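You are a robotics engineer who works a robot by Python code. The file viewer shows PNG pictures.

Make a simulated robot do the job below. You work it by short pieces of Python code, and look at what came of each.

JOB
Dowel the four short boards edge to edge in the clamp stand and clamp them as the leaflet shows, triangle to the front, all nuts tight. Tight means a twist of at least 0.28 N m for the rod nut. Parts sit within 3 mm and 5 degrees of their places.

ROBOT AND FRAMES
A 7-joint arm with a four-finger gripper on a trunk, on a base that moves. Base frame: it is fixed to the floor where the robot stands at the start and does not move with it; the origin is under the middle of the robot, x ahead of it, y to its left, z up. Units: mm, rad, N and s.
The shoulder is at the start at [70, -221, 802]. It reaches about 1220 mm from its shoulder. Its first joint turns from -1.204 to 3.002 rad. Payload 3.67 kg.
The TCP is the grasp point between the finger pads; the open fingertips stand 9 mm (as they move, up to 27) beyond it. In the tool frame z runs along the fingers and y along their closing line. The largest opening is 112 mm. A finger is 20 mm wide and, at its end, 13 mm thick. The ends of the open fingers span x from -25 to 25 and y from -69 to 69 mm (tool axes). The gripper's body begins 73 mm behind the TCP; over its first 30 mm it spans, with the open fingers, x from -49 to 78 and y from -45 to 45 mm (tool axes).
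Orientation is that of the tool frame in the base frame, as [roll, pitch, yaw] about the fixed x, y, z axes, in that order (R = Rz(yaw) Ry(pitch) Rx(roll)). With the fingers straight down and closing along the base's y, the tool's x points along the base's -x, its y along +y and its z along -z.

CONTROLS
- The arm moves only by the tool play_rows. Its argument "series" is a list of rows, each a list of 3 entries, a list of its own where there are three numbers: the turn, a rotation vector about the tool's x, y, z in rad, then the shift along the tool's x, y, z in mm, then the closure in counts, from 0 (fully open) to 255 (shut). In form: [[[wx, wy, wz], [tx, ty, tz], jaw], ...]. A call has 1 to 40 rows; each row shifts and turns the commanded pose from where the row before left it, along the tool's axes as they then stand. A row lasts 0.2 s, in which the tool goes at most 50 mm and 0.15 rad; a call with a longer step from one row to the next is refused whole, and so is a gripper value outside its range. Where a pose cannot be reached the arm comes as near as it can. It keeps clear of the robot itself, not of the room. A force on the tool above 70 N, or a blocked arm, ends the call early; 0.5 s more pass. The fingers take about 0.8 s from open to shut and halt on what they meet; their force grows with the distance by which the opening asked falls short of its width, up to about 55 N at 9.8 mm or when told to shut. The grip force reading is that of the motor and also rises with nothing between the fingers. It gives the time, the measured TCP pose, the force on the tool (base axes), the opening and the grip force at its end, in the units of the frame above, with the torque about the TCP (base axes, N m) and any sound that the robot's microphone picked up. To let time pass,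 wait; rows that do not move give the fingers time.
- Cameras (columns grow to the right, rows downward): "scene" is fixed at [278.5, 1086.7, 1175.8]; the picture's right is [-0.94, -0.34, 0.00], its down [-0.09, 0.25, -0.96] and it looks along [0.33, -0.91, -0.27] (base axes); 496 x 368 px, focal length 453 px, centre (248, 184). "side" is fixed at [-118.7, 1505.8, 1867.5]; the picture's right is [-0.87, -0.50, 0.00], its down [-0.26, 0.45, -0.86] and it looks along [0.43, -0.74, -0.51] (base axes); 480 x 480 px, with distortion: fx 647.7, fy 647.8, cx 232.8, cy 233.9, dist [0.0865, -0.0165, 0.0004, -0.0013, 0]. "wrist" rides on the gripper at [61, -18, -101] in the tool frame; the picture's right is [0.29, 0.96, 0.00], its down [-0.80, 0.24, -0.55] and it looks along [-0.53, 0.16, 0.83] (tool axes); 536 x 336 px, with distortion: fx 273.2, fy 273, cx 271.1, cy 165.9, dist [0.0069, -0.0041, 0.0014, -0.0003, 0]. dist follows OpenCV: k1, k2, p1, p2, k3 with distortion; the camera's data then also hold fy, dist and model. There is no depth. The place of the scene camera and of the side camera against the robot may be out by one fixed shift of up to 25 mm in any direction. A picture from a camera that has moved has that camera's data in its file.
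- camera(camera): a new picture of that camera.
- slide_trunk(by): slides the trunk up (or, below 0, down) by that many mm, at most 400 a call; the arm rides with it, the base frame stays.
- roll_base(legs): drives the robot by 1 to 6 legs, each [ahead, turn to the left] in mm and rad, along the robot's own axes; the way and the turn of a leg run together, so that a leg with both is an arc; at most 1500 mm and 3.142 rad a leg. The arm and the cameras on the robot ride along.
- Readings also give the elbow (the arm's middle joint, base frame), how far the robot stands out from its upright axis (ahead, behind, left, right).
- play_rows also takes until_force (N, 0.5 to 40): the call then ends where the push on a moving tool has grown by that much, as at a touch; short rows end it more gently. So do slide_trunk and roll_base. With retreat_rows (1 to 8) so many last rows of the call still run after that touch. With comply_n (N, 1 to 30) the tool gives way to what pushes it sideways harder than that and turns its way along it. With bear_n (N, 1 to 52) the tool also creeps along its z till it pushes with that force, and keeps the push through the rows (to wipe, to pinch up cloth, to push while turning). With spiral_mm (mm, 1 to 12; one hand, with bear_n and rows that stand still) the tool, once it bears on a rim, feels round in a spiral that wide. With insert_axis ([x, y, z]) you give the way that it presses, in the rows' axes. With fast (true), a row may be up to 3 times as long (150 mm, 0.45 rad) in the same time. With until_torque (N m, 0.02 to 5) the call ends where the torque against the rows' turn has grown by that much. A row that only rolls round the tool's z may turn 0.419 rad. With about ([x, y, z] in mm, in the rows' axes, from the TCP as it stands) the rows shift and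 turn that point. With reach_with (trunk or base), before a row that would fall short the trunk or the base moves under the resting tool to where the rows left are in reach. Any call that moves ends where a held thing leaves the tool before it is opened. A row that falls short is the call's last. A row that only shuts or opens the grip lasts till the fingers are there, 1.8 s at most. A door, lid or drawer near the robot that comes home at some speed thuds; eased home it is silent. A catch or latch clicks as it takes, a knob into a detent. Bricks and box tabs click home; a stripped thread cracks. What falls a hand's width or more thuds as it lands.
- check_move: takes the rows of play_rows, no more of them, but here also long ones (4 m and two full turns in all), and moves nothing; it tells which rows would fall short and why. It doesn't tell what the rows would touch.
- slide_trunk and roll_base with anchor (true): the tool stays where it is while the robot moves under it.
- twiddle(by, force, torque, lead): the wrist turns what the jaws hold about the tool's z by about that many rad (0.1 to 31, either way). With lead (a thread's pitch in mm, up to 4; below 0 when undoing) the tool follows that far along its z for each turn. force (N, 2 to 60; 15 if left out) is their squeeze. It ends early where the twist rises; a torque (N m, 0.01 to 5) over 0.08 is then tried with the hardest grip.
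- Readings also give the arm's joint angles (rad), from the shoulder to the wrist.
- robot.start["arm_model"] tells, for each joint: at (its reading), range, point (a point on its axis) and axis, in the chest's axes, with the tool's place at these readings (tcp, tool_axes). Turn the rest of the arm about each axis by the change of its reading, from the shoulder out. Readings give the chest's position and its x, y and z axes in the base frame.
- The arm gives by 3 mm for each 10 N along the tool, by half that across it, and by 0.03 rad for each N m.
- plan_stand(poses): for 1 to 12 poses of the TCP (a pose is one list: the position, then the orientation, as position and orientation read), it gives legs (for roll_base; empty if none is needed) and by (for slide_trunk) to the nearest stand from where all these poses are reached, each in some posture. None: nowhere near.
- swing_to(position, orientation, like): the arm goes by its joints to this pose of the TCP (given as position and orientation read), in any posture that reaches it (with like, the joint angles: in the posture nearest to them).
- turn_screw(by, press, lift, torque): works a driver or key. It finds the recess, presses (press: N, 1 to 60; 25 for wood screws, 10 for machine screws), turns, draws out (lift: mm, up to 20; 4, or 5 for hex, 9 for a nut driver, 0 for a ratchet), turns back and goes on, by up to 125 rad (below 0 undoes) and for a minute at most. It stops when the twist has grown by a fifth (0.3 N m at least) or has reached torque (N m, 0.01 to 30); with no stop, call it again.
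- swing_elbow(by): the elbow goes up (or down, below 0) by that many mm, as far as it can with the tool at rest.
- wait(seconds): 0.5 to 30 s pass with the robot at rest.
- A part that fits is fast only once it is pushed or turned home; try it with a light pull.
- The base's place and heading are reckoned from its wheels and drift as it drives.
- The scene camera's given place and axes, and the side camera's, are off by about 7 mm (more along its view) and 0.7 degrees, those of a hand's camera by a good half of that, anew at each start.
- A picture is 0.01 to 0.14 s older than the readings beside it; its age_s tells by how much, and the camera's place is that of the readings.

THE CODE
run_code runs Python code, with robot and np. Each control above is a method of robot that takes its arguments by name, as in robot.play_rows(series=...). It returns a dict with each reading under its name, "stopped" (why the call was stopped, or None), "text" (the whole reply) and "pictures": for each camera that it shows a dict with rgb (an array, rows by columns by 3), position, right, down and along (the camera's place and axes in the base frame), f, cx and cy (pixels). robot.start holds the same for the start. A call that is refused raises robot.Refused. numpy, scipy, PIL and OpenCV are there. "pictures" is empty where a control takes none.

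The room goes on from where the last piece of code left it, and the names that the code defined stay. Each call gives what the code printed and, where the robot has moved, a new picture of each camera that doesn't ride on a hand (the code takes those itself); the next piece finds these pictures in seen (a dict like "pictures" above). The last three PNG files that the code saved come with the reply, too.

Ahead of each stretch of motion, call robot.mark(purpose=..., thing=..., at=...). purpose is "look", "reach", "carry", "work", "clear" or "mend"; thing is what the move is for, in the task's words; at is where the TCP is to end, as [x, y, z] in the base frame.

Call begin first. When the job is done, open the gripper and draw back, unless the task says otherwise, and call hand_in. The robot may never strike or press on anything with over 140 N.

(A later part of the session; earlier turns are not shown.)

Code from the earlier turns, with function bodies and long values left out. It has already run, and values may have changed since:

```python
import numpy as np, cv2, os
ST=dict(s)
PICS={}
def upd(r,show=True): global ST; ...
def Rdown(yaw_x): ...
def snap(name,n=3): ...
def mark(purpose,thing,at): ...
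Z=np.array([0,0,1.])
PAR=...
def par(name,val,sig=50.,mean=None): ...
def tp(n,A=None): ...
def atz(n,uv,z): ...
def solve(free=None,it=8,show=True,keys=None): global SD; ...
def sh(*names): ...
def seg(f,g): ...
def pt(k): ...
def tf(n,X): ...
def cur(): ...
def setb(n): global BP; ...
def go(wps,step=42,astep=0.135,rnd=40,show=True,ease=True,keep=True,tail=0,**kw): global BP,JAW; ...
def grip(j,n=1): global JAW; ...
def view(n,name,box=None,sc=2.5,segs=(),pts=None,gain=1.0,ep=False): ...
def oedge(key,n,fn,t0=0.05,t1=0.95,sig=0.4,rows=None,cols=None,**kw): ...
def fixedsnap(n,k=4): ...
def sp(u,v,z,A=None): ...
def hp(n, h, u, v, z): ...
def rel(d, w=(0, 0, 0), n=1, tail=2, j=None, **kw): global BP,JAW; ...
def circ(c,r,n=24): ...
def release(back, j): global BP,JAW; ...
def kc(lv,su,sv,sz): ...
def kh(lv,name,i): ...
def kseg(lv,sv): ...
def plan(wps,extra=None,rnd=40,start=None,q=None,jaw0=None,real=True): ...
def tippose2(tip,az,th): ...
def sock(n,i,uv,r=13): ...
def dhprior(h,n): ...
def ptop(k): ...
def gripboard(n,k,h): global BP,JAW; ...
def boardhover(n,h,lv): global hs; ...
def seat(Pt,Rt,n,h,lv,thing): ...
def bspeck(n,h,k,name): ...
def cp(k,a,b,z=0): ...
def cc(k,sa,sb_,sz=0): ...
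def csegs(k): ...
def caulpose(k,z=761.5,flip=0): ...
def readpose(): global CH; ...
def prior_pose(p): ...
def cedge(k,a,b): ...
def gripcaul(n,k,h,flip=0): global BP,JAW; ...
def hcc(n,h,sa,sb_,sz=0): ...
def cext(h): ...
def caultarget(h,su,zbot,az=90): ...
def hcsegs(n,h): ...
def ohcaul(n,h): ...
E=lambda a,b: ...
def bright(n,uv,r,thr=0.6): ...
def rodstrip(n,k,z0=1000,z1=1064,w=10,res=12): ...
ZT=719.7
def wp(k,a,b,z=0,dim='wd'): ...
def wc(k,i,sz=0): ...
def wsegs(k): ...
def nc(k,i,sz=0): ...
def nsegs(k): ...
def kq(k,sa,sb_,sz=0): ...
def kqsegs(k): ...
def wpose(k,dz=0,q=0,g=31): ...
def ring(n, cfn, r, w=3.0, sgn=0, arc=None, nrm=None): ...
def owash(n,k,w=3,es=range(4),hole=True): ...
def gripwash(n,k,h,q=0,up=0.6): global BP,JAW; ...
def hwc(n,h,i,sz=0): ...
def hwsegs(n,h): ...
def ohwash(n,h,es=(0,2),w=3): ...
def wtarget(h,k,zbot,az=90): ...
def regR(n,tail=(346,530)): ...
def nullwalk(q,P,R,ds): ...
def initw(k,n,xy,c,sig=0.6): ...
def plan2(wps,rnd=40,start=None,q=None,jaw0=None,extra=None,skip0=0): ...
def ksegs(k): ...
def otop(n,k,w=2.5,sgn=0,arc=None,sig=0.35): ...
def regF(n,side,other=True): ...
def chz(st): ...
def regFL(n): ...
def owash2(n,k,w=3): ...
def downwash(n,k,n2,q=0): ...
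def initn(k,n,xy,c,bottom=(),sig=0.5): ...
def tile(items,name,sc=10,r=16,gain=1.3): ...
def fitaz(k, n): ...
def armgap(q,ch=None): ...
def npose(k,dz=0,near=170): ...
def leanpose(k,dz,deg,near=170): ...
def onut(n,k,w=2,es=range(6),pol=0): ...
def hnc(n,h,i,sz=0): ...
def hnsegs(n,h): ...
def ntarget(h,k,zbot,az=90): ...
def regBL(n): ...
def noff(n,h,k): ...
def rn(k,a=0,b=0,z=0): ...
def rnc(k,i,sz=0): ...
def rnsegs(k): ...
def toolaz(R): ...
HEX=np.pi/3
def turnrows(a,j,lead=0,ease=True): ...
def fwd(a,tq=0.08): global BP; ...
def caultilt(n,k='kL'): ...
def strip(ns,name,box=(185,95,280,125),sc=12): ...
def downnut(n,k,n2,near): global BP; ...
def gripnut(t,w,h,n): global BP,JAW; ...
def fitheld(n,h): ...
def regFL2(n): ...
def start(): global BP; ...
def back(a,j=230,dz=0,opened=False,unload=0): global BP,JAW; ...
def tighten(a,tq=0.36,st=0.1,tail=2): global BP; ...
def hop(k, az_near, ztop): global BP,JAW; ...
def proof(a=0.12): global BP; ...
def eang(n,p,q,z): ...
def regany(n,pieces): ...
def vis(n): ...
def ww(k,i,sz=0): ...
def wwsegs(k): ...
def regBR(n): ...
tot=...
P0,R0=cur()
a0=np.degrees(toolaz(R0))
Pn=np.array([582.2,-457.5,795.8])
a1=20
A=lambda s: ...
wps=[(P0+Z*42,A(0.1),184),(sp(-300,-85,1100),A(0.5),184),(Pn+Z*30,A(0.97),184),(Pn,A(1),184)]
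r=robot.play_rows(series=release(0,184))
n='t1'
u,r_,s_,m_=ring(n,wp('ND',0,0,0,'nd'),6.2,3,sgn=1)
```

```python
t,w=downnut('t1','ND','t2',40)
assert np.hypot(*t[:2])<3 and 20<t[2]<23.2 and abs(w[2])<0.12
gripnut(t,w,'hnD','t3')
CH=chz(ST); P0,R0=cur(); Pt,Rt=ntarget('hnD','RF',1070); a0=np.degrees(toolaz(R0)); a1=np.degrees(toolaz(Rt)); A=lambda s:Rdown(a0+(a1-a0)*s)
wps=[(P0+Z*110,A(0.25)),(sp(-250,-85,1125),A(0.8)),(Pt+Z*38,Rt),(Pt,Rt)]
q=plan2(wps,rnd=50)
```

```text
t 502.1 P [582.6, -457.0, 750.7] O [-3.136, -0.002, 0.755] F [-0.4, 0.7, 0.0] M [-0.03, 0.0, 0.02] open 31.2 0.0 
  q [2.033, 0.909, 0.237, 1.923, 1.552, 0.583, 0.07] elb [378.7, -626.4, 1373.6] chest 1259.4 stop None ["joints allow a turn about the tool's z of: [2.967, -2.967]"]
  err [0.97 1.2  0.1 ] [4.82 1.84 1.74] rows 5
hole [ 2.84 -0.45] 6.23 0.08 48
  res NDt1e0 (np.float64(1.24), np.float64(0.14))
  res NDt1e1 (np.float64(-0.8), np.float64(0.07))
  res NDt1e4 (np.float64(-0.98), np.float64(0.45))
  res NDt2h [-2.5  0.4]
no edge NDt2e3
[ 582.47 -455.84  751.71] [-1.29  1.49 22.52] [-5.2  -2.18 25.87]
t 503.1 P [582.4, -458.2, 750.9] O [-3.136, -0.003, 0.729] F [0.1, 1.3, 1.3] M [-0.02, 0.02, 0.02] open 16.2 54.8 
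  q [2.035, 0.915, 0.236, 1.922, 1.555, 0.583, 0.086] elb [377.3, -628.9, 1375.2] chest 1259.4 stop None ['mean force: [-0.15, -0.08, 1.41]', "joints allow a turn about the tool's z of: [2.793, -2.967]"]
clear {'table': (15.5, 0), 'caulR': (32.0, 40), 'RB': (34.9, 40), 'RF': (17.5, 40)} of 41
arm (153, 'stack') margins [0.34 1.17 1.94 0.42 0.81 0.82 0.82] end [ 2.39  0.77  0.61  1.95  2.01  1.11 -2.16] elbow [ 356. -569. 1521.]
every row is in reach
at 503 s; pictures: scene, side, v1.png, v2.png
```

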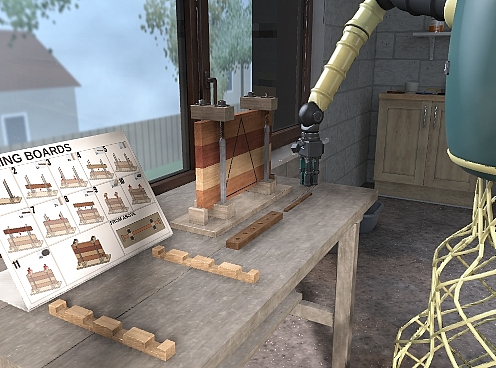

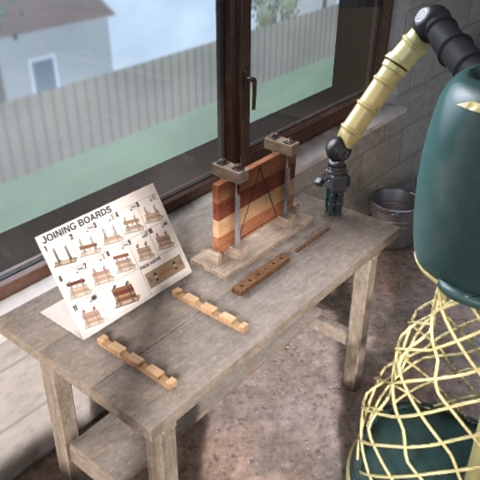

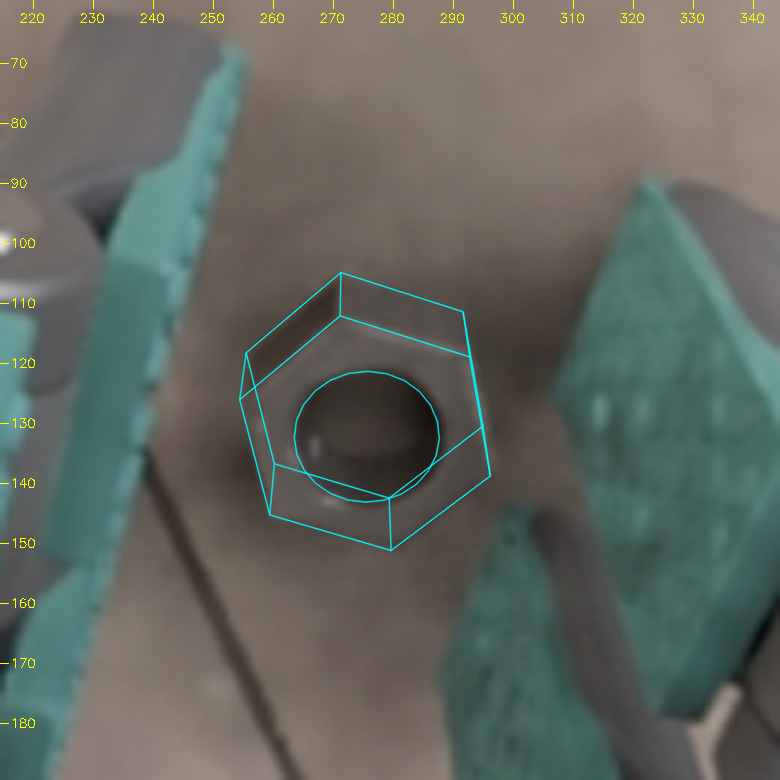

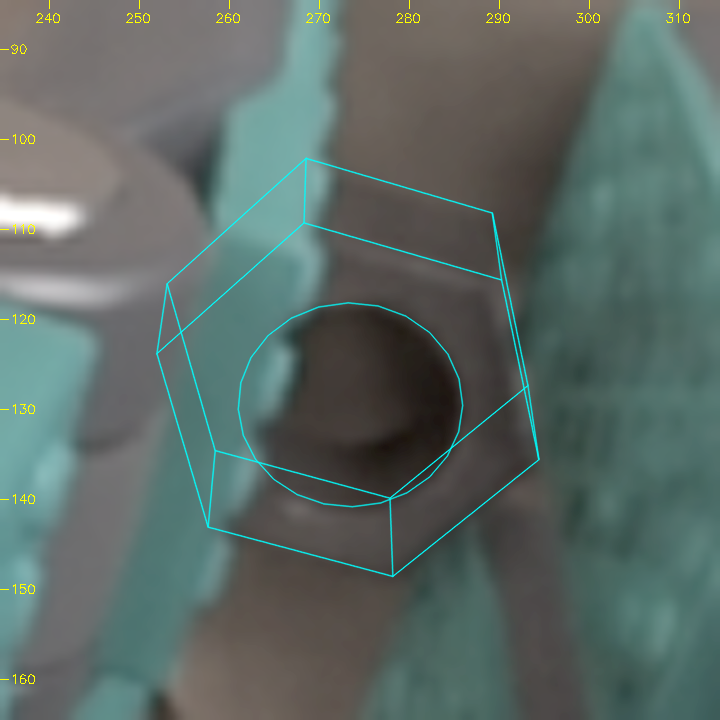

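```python
mark('carry','nut',ntarget('hnD','RF',1056)[0])
go(wps,rnd=50,astep=0.145,tail=1)
snap('t4'); n='t4'
def regFR2(n):
    oedge(n+'e1b',n,kseg(3,1),0.02,0.98,cols=(392,485),w=4); oedge(n+'e2b',n,kseg(3,-1),0.02,0.98,cols=(392,510),w=4)
    oedge(n+'e1',n,kseg(3,1),0.002,0.98,cols=(168,200),w=4,step=1.5); oedge(n+'e2',n,kseg(3,-1),0.002,0.98,cols=(171,203),w=4,step=1.5)
    oedge(n+'e3',n,seg(kc(3,-1,1,0),kc(3,-1,-1,0)),0.1,0.9,w=4)
    solve(free=['p_'+n]); otop(n,'RB',w=1.5,sgn=-1,sig=0.6); solve(free=['p_'+n])
regFR2(n); sh('p_t4'); W,d=noff(n,'hnD','RF')
view(n,'v1.png',segs=hnsegs(n,'hnD')+ksegs('kR'),ep=True)
view(n,'v2.png',box=(245,75,320,160),sc=10,gain=1.6,segs=circ(hp(n,'hnD',0,0,0)(PAR),6.25)+circ(PAR['tRF'],5))
```

```text
t 507.4 P [685.2, -277.4, 1102.1] O [-3.138, 0.0, 2.958] F [0.0, 0.5, -0.3] M [-0.01, 0.0, 0.03] open 16.2 54.1 
  q [2.388, 0.77, 0.618, 1.953, 2.012, 1.117, -2.154] elb [358.7, -568.2, 1520.0] chest 1259.2 stop None ["joints allow a turn about the tool's z of: [5.76, -0.873]"]
  err [0.21 1.69 0.83] [-3.91 -0.81 -2.81] rows 20
RB [-0.63  0.29] 4.88 0.09 31
p_t4 [ 0.21  0.01  0.05  0.18 -0.16 -0.66] +- [0.24 0.23 0.45 1.18 1.26 0.82]
t4 nut bottom [-128.83  -29.6  1070.8 ] to rod (u,v) -1.35 -0.45
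at 507 s; pictures: scene, side, v1.png, v2.png
```

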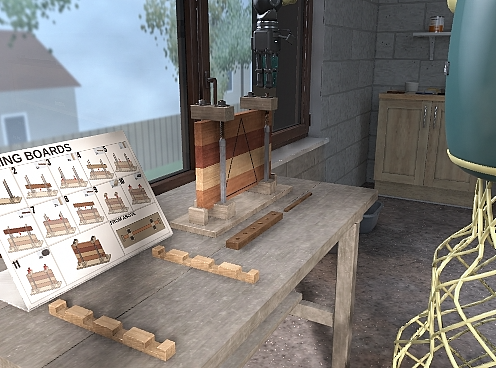

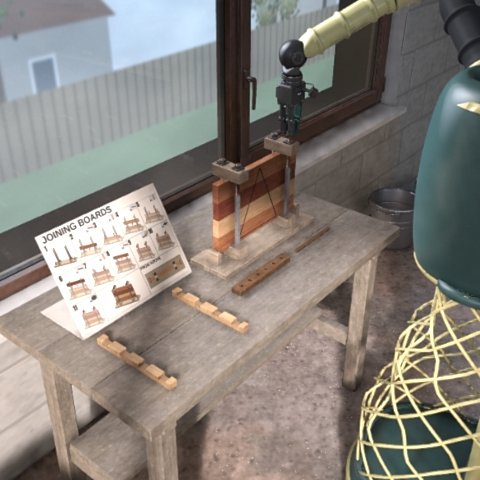

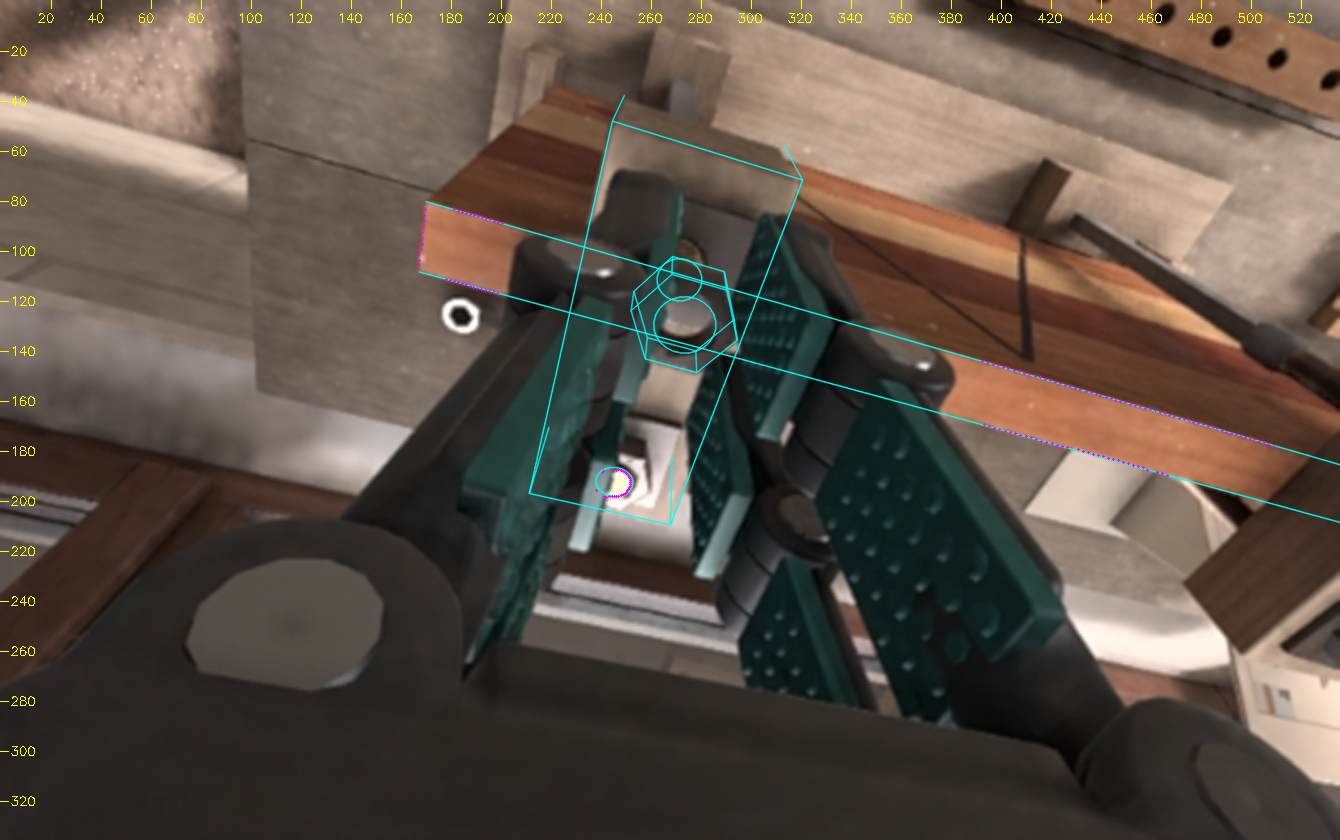

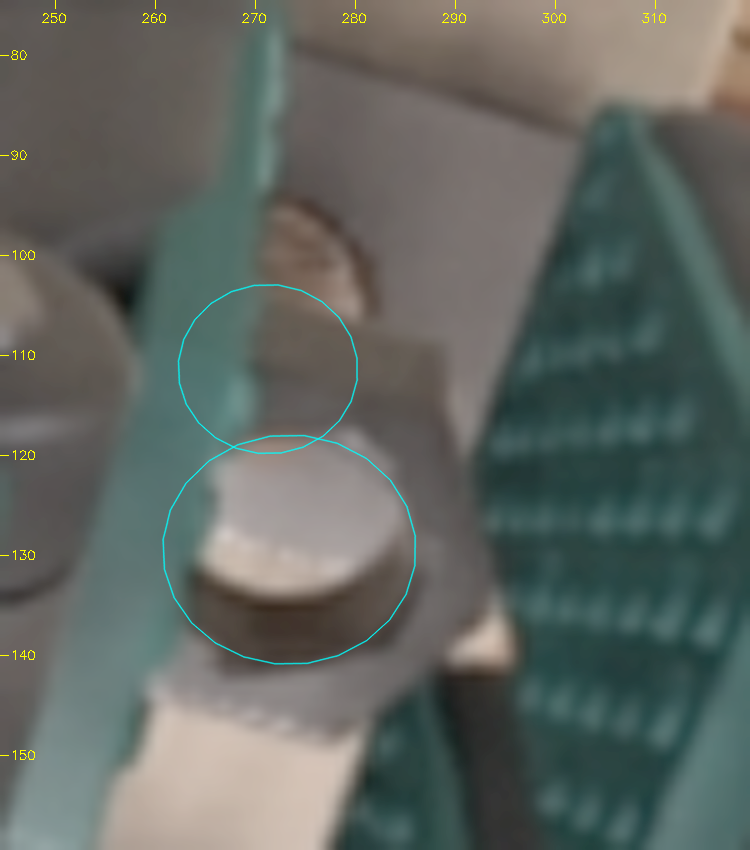

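```python
setb('t4'); P,R=cur()
r=go([(P+0.45*d-Z*3,R),(P+0.45*d-Z*(W[2]-1061),R)],step=4,rnd=0,ease=False,until_force=4,tail=1)
snap('t5'); n='t5'; regFR2(n); W,d=noff(n,'hnD','RF')
view(n,'v2.png',box=(245,75,320,160),sc=9,gain=1.6,segs=circ(hp(n,'hnD',0,0,0)(PAR),6.25)+circ(PAR['tRF'],5))
if np.linalg.norm(d)<1.2:
    mark('work','nut',ntarget('hnD','RF',1047)[0])
    r=rel(0.25*d-Z*7.5,n=6,tail=1,until_force=4)
    snap('t6'); n='t6'; regFR2(n); W,d=noff(n,'hnD','RF')
    view(n,'v1.png',box=(245,75,320,160),sc=9,gain=1.6,segs=circ(hp(n,'hnD',0,0,0)(PAR),6.25)+circ(PAR['tRF'],5))
```

```text
t 508.7 P [683.7, -278.7, 1090.6] O [-3.138, 0.0, 2.956] F [-0.1, -0.3, -0.5] M [0.0, -0.03, -0.01] open 16.2 53.7 
  q [2.375, 0.771, 0.613, 1.958, 2.0, 1.103, -2.147] elb [356.3, -569.9, 1514.2] chest 1259.2 stop None ["joints allow a turn about the tool's z of: [5.76, -0.873]"]
  err [-1.6  -0.01 -1.43] [ 0.92  0.5  -0.64] rows 4
  res t5e1 (np.float64(-1.48), np.float64(1.49))
RB [-0.43 -0.16] 4.71 0.07 38
  res t5e1 (np.float64(-1.5), np.float64(1.49))
t5 nut bottom [-130.6   -30.48 1060.05] to rod (u,v) 0.42 0.43
t 510.4 P [684.9, -279.8, 1086.1] O [-3.139, 0.0, 2.956] F [1.6, -0.4, 1.5] M [0.03, 0.02, 0.01] open 16.2 54.8 
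  q [2.368, 0.77, 0.611, 1.958, 1.995, 1.096, -2.145] elb [361.7, -568.0, 1514.8] chest 1259.2 stop stopped in row 6: the force on the tool changed by as much as was asked; the commanded pose now lies on the row's line, as far along as the tool got ["joints allow a turn about the tool's z of: [5.76, -0.873]", "stopped in row 6: the force on the tool changed by as much as was asked; the commanded pose now lies on the row's line, as far along as the tool got"]
  res t6e1 (np.float64(-1.43), np.float64(1.56))
RB [-0.9  -0.09] 4.9 0.08 39
  res t6e1 (np.float64(-1.46), np.float64(1.56))
t6 nut bottom [-130.62  -29.5  1055.03] to rod (u,v) 0.44 -0.55
at 510 s; pictures: scene, side, v2.png, v1.png
```

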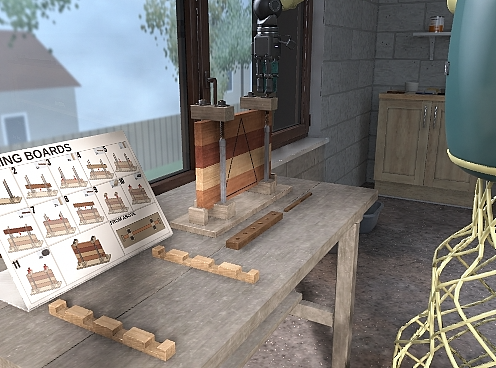

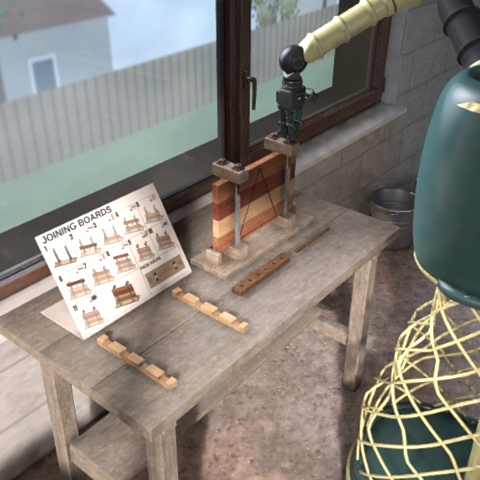

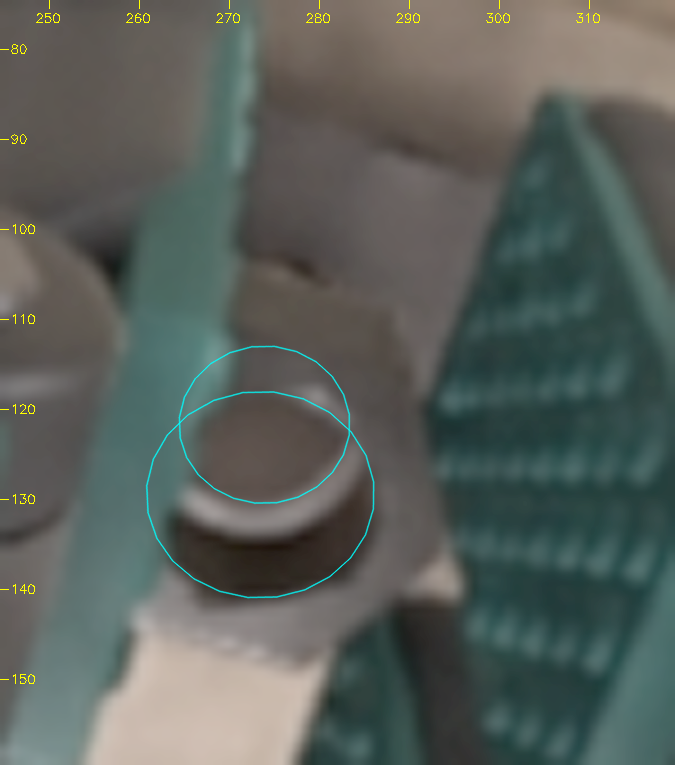

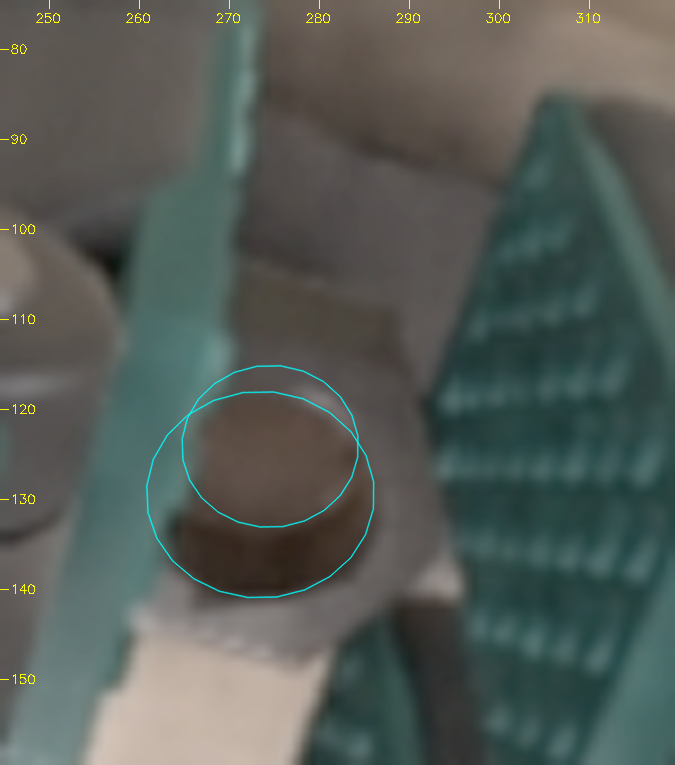

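```python
r=robot.play_rows(series=[[[0,0,0.41],[0,0,0],255]]*13,bear_n=4,until_torque=0.15); upd(r); BP=None; snap('t7'); tot=5.33
assert not r['stopped']
for i in range(4):
    back(5*HEX,dz=0.4 if i==0 else 0,unload=1.6 if i==0 else 0)
    assert 15<ST['opening']<17.5
    snap('t8%d'%i)
    r,t=fwd(5*HEX,0.1); tot+=t
    if r['stopped']: break
print(tot); snap('t9'); fixedsnap('t9')
tile([(n,tf(n,[0,0,21.6])(PAR),circ(tf(n,[-.15,0,21.6])(PAR),6.25)) for n in('t80','t81','t82','t83','t9') if n in PICS],'v1.png',r=19,sc=7,gain=1.9)
view('t9','v3.png',gain=1.4,segs=wwsegs('RB'))
```

```text
t 514.9 P [685.9, -278.7, 1084.2] O [-3.138, 0.001, -2.366] F [3.0, -0.2, 2.8] M [0.01, -0.09, 0.0] open 16.2 53.9 
  q [2.581, 0.169, 0.014, 1.96, 2.88, 0.628, 2.499] elb [374.5, -311.1, 1674.0] chest 1259.2 stop None ["joints allow a turn about the tool's z of: [0.349, -6.283]"]
back t 519.2 open 16.2 24.9 F [1.8, 2.1, 0.5] M [0.01, -0.02, -0.01] z 1083.5 q7 -2.002 None
fwd t 522.4 turned 5.244 open 16.2 F [0.9, -2.4, 0.2] M [-0.04, 0.02, -0.01] z 1082.6 q [2.574, 0.204, 0.038, 1.96, 2.813, 0.635, 2.562] None None
back t 526.4 open 16.2 21.9 F [1.1, 2.5, 0.3] M [0.04, -0.05, 0.03] z 1082.7 q7 -1.998 None
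fwd t 529.8 turned 5.243 open 16.2 F [0.9, -1.9, 0.0] M [-0.01, -0.01, -0.01] z 1081.9 q [2.573, 0.213, 0.049, 1.96, 2.782, 0.641, 2.588] None None
back t 533.8 open 16.2 22.7 F [1.9, -1.0, 1.7] M [0.02, -0.06, 0.0] z 1083.4 q7 -1.995 None
fwd t 536.8 turned 5.24 open 16.2 F [2.3, -0.5, 1.2] M [0.04, -0.13, 0.02] z 1081.8 q [2.571, 0.243, 0.07, 1.96, 2.73, 0.651, 2.634] None None
back t 540.9 open 16.2 22.4 F [0.9, -1.3, 1.5] M [-0.03, 0.01, 0.02] z 1081.9 q7 -1.995 None
fwd t 544.0 turned 5.244 open 16.2 F [3.3, 2.6, 1.1] M [0.0, -0.05, 0.03] z 1080.4 q [2.569, 0.25, 0.075, 1.962, 2.714, 0.649, 2.649] None None
26.301000000000002
at 544 s; pictures: scene, side, v1.png, v3.png
```

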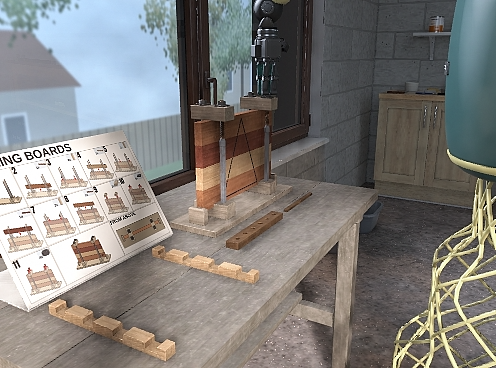

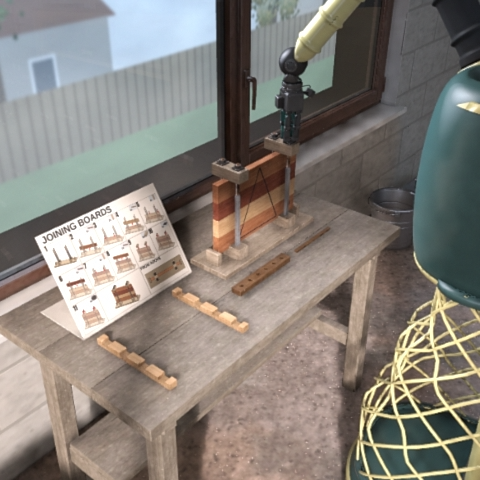

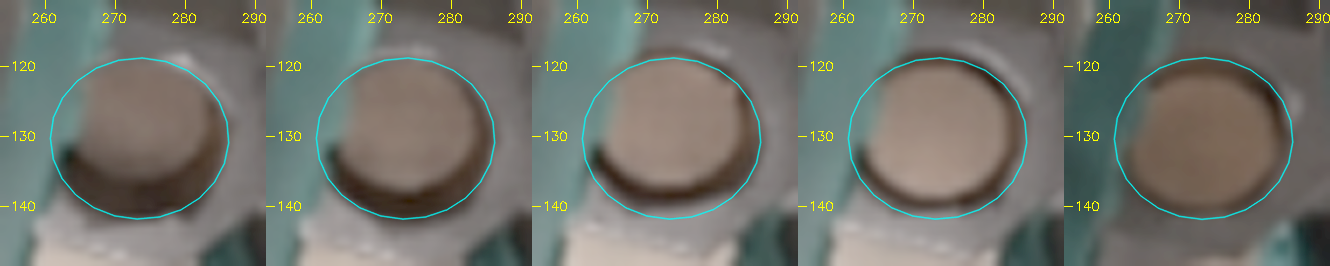

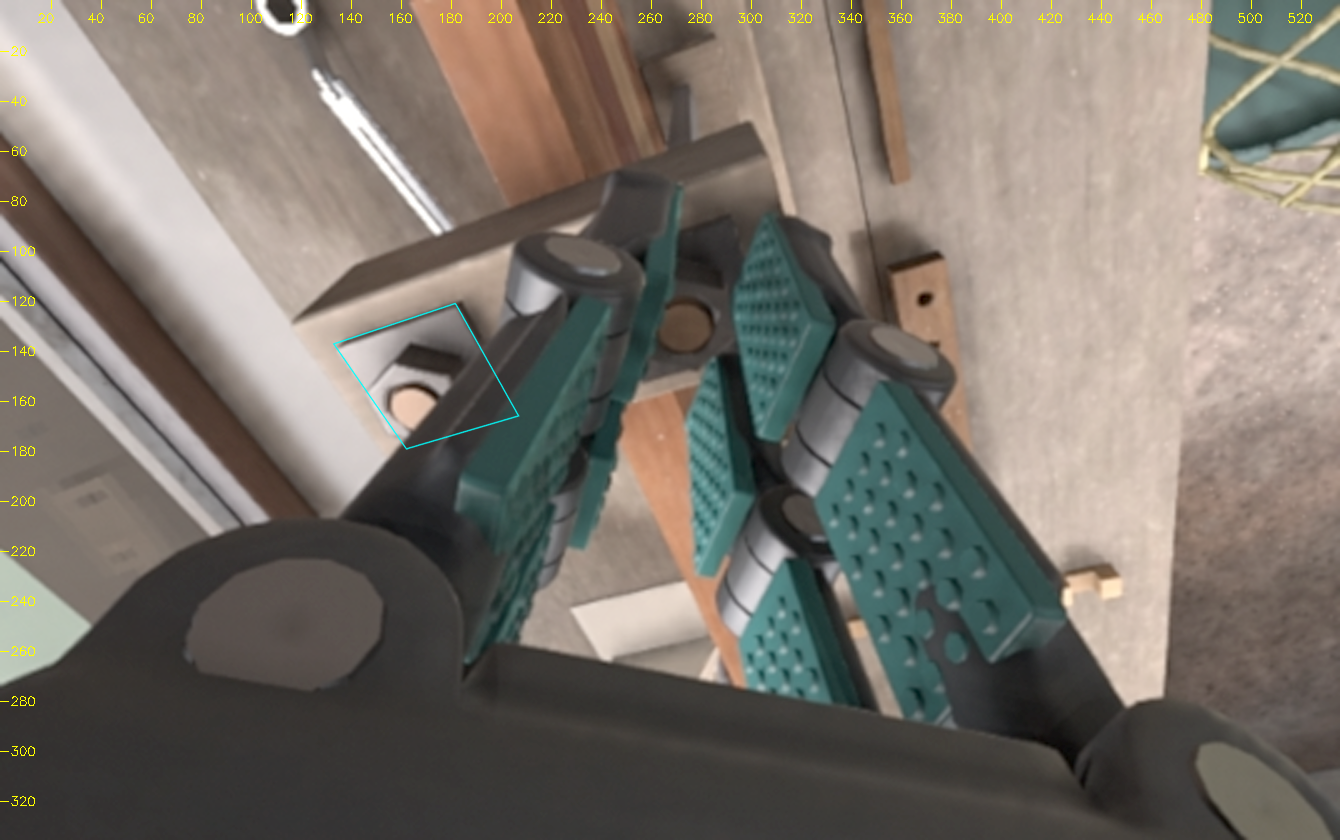

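```python
back(5*HEX,j=255,dz=1.0); assert 15<ST['opening']<17.5; snap('t10')
r,t=tighten(5.2,0.38,0.2,tail=0); tot+=t; print(tot); snap('t11')
if not r['stopped']:
    back(3*HEX,j=255); assert 15<ST['opening']<17.5
    r,t=tighten(3.1,0.38,0.08,tail=0); tot+=t; print(tot)
snap('t12'); fixedsnap('t12')
strip(['Ss9','St12'],'v1.png',box=(185,92,280,124),sc=11)
view('t12','v2.png',segs=ksegs('kR'),gain=1.4)
```

```text
back t 549.2 open 16.2 54.7 F [1.7, -0.9, 0.1] M [-0.02, -0.01, 0.04] z 1080.3 q7 -1.997 None
t 554.8 P [685.8, -279.0, 1077.9] O [-3.139, 0.004, -2.333] F [2.4, -2.0, 3.5] M [0.05, 0.02, 0.13] open 16.2 54.9 
  q [2.562, 0.283, 0.098, 1.962, 2.656, 0.658, 2.651] elb [374.0, -362.7, 1656.1] chest 1259.6 stop None ["joints allow a turn about the tool's z of: [0.524, -6.109]"]
turned 5.205
31.506
back t 558.2 open 16.2 54.6 F [3.5, -3.1, 0.6] M [-0.01, -0.06, 0.05] z 1077.4 q7 0.009 None
t 565.3 P [685.2, -278.6, 1077.1] O [-3.141, -0.005, -0.678] F [1.5, -0.1, 0.6] M [-0.02, -0.06, -0.03] open 16.2 54.9 
  q [2.477, 0.597, 0.382, 1.962, 2.173, 0.894, 1.377] elb [369.5, -503.8, 1581.7] chest 1259.0 stop stopped in row 20: the torque grew by the amount asked; the commanded pose is now the measured one ["joints allow a turn about the tool's z of: [2.094, -4.538]", 'stopped in row 20: the torque grew by the amount asked; the commanded pose is now the measured one']
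turned 1.491
32.997
at 565 s; pictures: scene, side, v1.png, v2.png
```

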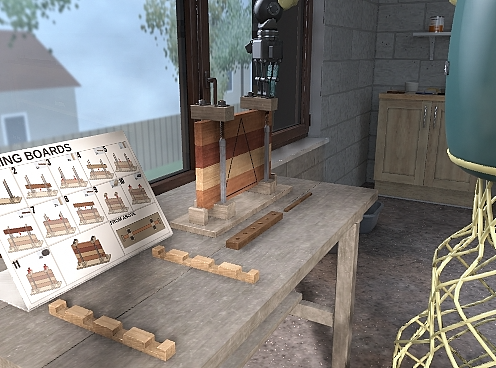

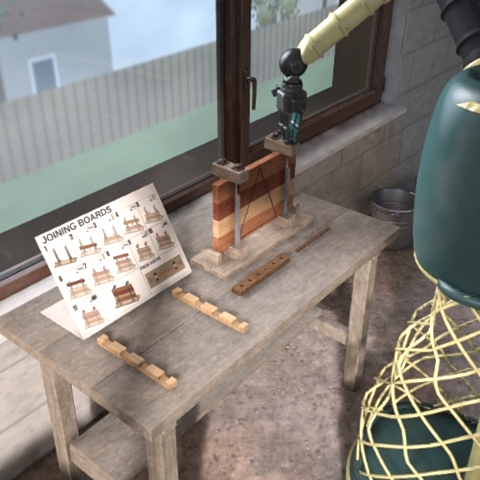

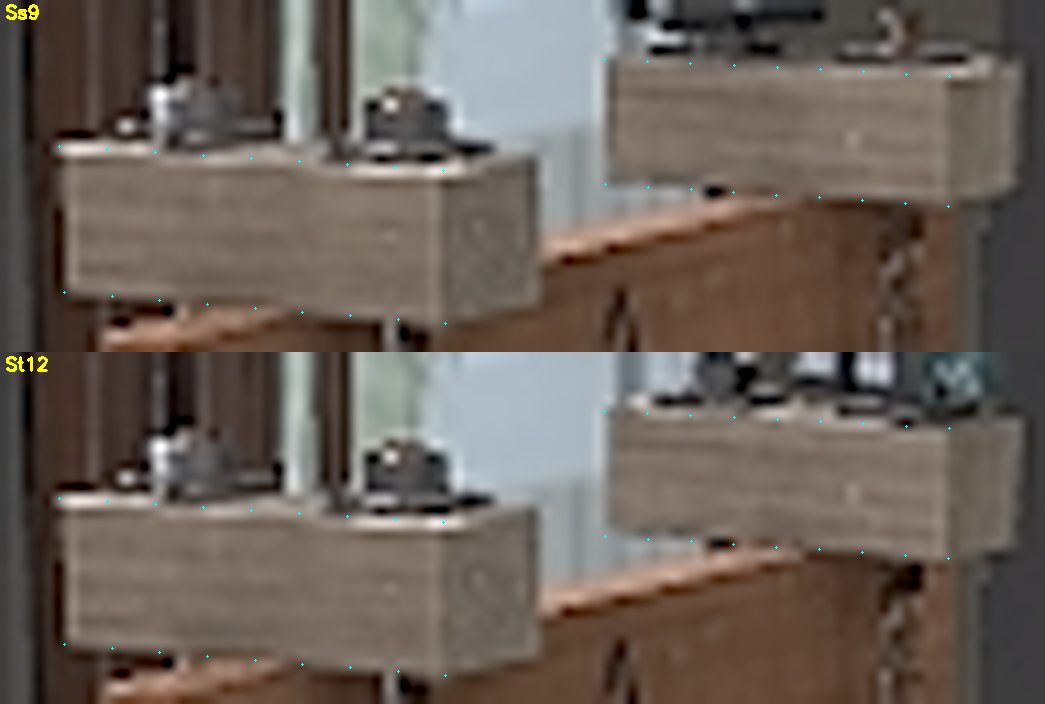

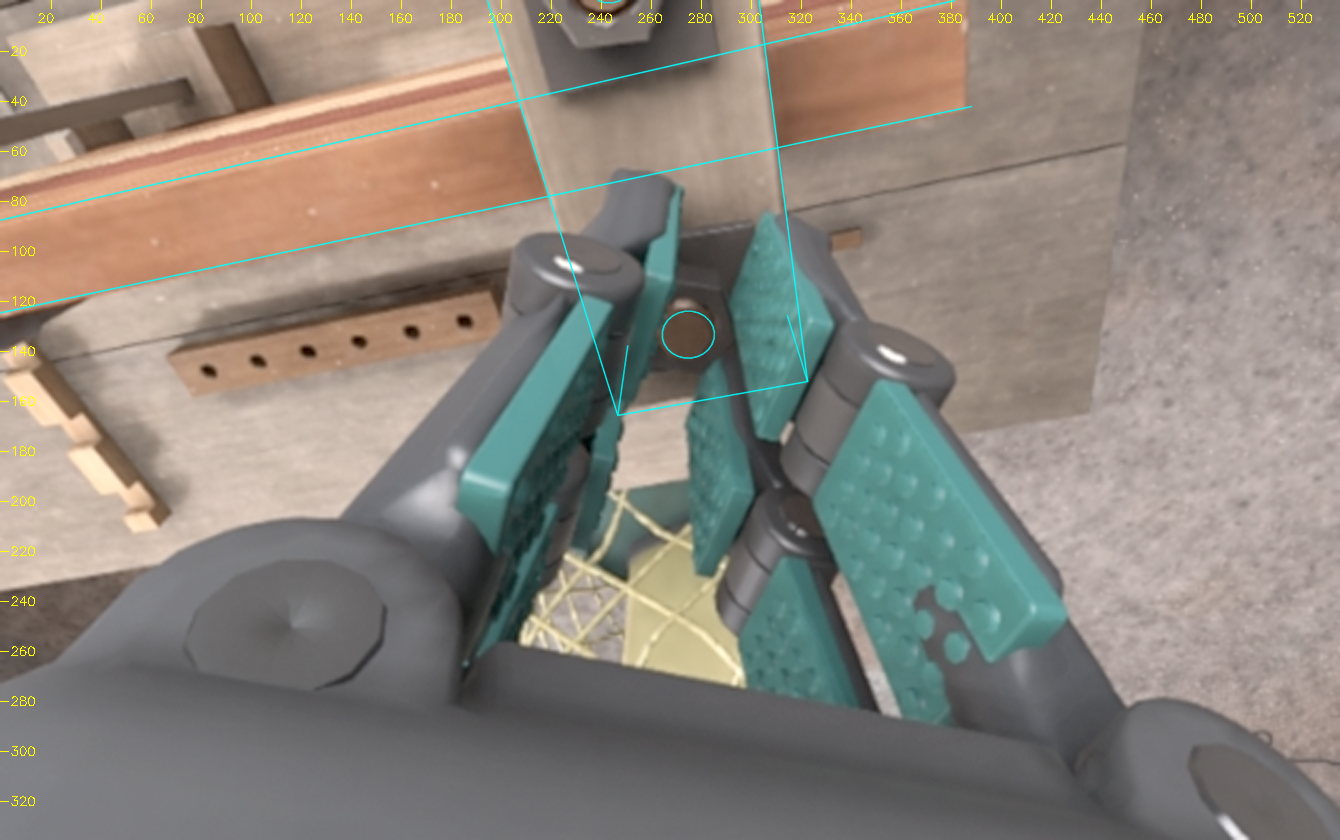

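```python
par('rRF',[1056.0,(toolaz(cur()[1])+np.pi/6)*1e3],[1,100])
hop('RB',165,1057.3)
snap('t13'); n='t13'; view(n,'v1.png',box=(200,0,380,180),sc=5,segs=rnsegs('RB'),gain=1.6)
u,r_,s_,m_=ring(n,pt('tRB'),5,2.5,sgn=-1); P,R=tp(n); print(R.T@(atz(n,u,1058.8)-P),r_,s_)
```

```text
-38.87352062646178 163.84168630571054 9 every row is in reach
t 568.2 P [745.8, -289.8, 1101.6] O [3.14, -0.004, 2.869] F [0.5, 0.7, -0.9] M [0.0, -0.01, -0.01] open 30.9 0.1 
  q [2.155, 0.843, 0.899, 1.792, 1.908, 1.295, -2.094] elb [387.1, -592.8, 1445.3] chest 1259.0 stop None ["joints allow a turn about the tool's z of: [5.76, -0.873]"]
err [0.42 0.1  0.52]
t 569.5 P [744.4, -290.3, 1079.6] O [-3.135, 0.0, 2.858] F [-0.2, 0.4, 0.3] M [0.01, -0.01, -0.01] open 30.9 0.0 
  q [2.133, 0.84, 0.885, 1.801, 1.881, 1.265, -2.07] elb [398.1, -589.2, 1435.2] chest 1259.0 stop None ["joints allow a turn about the tool's z of: [5.585, -0.873]"]
  err [-0.6  -0.11  0.18] [-5.5   0.54 -2.94] rows 5
[ 0.25  0.54 20.2 ] 4.967981571777644 0.032719567853559006
at 570 s; pictures: scene, side, v1.png
```

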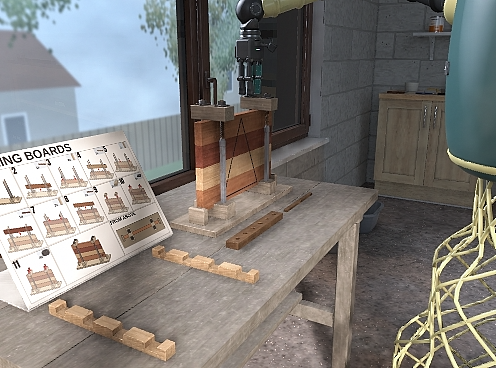

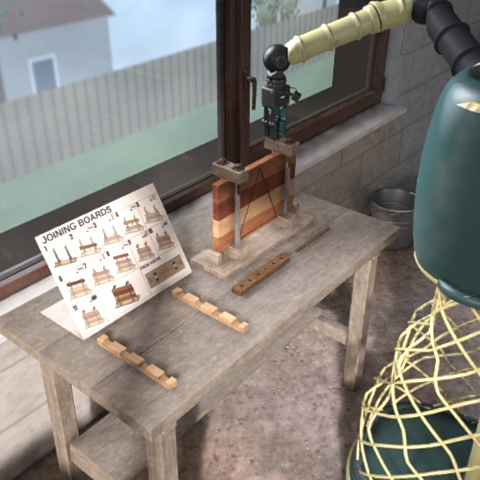

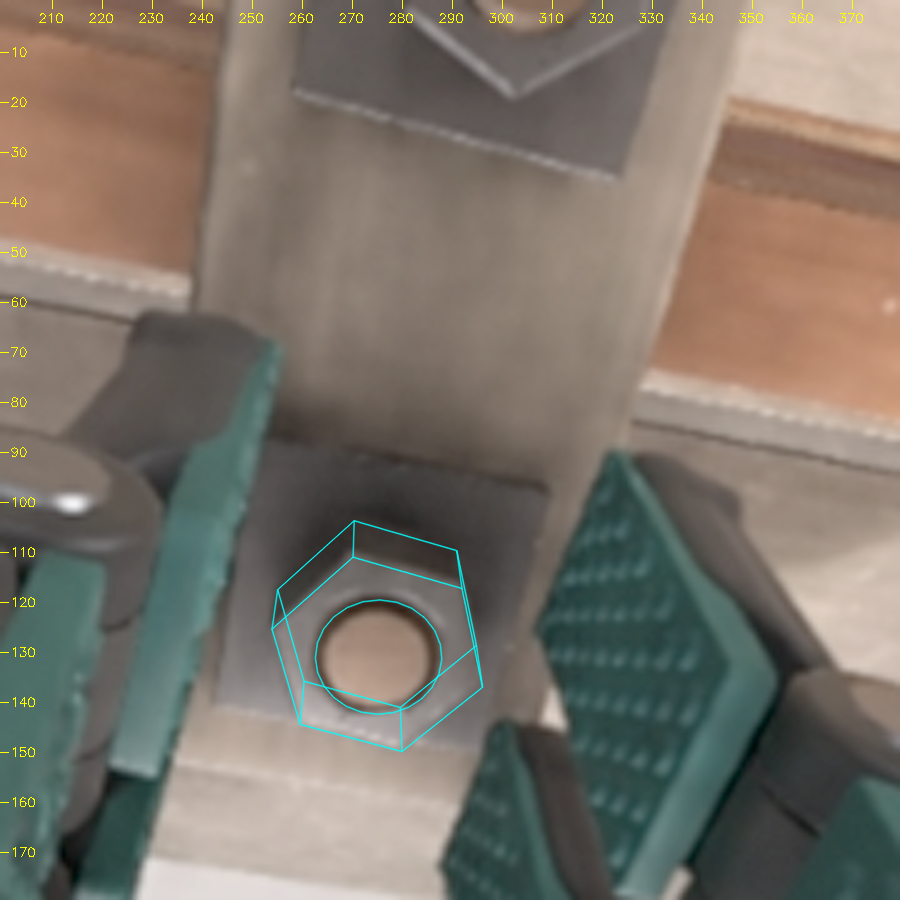

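```python
mark('work','nut',cur()[0]-Z*1.5)
grip(255); assert 15<ST['opening']<17.5
y0=ST['orientation'][2]
rows=[[[0,0,a],[0,0,round(1.75*a/2/np.pi,4)],255] for a in [0.3]*8+[0.115]*26]
r=robot.play_rows(series=rows,until_torque=0.40); upd(r); BP=None
print('turned',(y0-r['orientation'][2]+0.2)%(2*np.pi)-0.2)
snap('t14'); fixedsnap('t14')
strip(['Ss9','St14'],'v1.png',box=(185,92,280,124),sc=11)
view('t14','v2.png',segs=ksegs('kR'),gain=1.4)
```

```text
t 570.1 P [744.1, -289.6, 1078.2] O [3.141, 0.002, 2.857] F [-0.4, 2.7, -0.2] M [0.02, 0.03, 0.04] open 16.1 54.3 
  q [2.133, 0.841, 0.885, 1.805, 1.88, 1.26, -2.07] elb [392.9, -592.4, 1437.0] chest 1259.0 stop None ['mean force: [-0.72, 1.74, -0.15]', "joints allow a turn about the tool's z of: [5.585, -0.873]"]
t 579.6 P [744.1, -289.2, 1077.6] O [-3.14, 0.007, -2.309] F [1.2, 3.1, -0.6] M [0.02, -0.1, -0.15] open 16.1 54.8 
  q [2.477, 0.344, 0.169, 1.806, 2.588, 0.757, 2.651] elb [403.0, -388.6, 1622.5] chest 1259.4 stop stopped in row 34: the torque grew by the amount asked; the commanded pose is now the measured one ["joints allow a turn about the tool's z of: [0.524, -6.109]", 'stopped in row 34: the torque grew by the amount asked; the commanded pose is now the measured one']
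turned 5.166
at 584 s; pictures: scene, side, v1.png, v2.png
```

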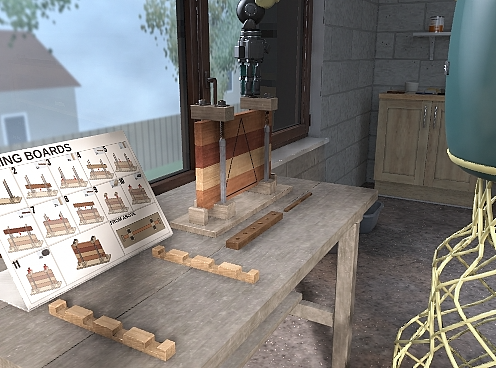

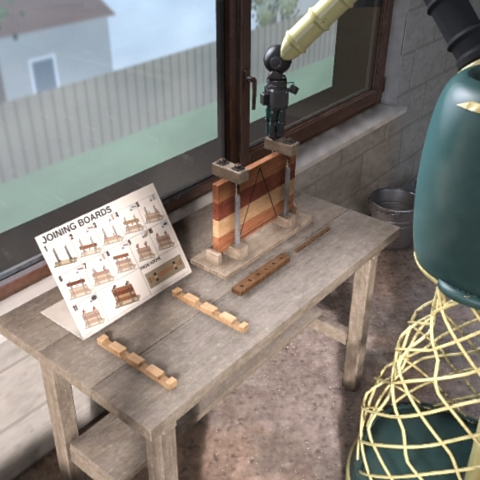

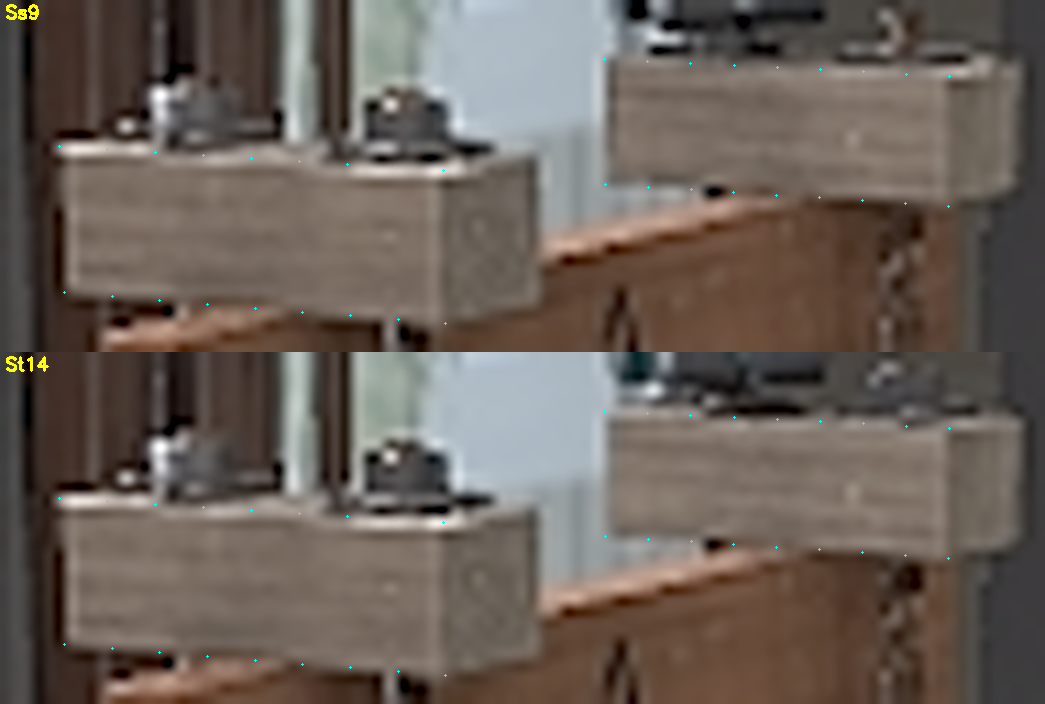

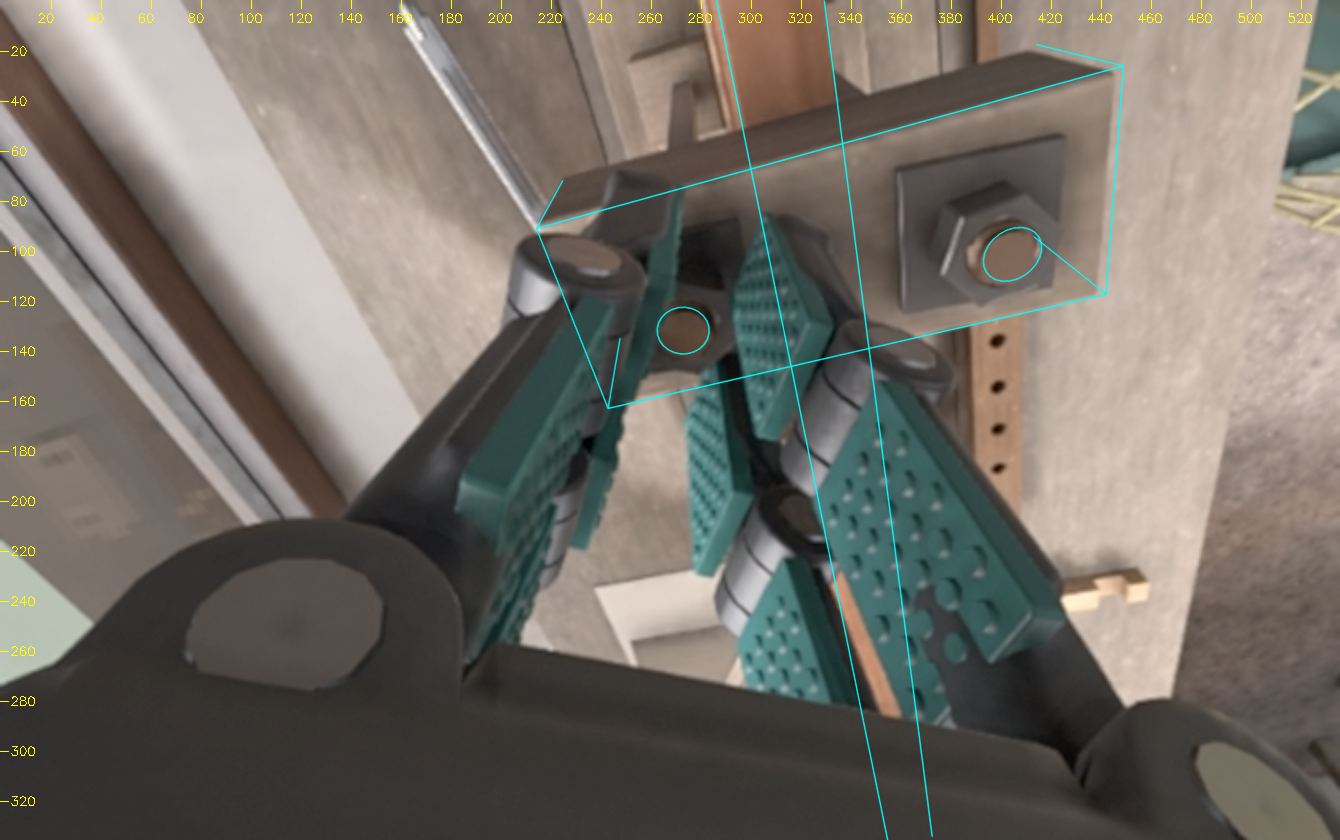

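```python
hop('RF',-100,1055.7)
snap('t15'); n='t15'; view(n,'v1.png',segs=rnsegs('RF'),gain=1.5)
u,r_,s_,m_=ring(n,pt('tRF'),5,2.5,sgn=-1); P,R=tp(n); print(R.T@(atz(n,u,1058.8)-P),r_,s_)
```

```text
-132.3236157161116 -98.87352062646178 9 every row is in reach
t 590.2 P [685.3, -280.5, 1099.0] O [3.141, -0.002, -1.719] F [0.1, -0.5, -0.5] M [0.03, 0.0, 0.01] open 30.7 0.1 
  q [2.56, 0.457, 0.243, 1.955, 2.393, 0.806, 2.253] elb [357.8, -444.1, 1633.9] chest 1259.4 stop None ["joints allow a turn about the tool's z of: [1.047, -5.585]"]
err [-0.42 -1.15 -1.03]
t 591.6 P [685.6, -279.7, 1077.4] O [3.141, -0.002, -1.721] F [-0.6, 0.2, 0.1] M [-0.04, -0.02, -0.03] open 30.7 0.0 
  q [2.529, 0.449, 0.237, 1.958, 2.377, 0.77, 2.265] elb [367.3, -440.0, 1626.4] chest 1258.9 stop None ["joints allow a turn about the tool's z of: [1.047, -5.585]"]
  err [ 0.08 -0.33 -0.56] [-1.96  0.4   5.4 ] rows 5
[-0.97 -0.12 18.03] 4.844980691280461 0.043778552387587745
at 592 s; pictures: scene, side, v1.png
```

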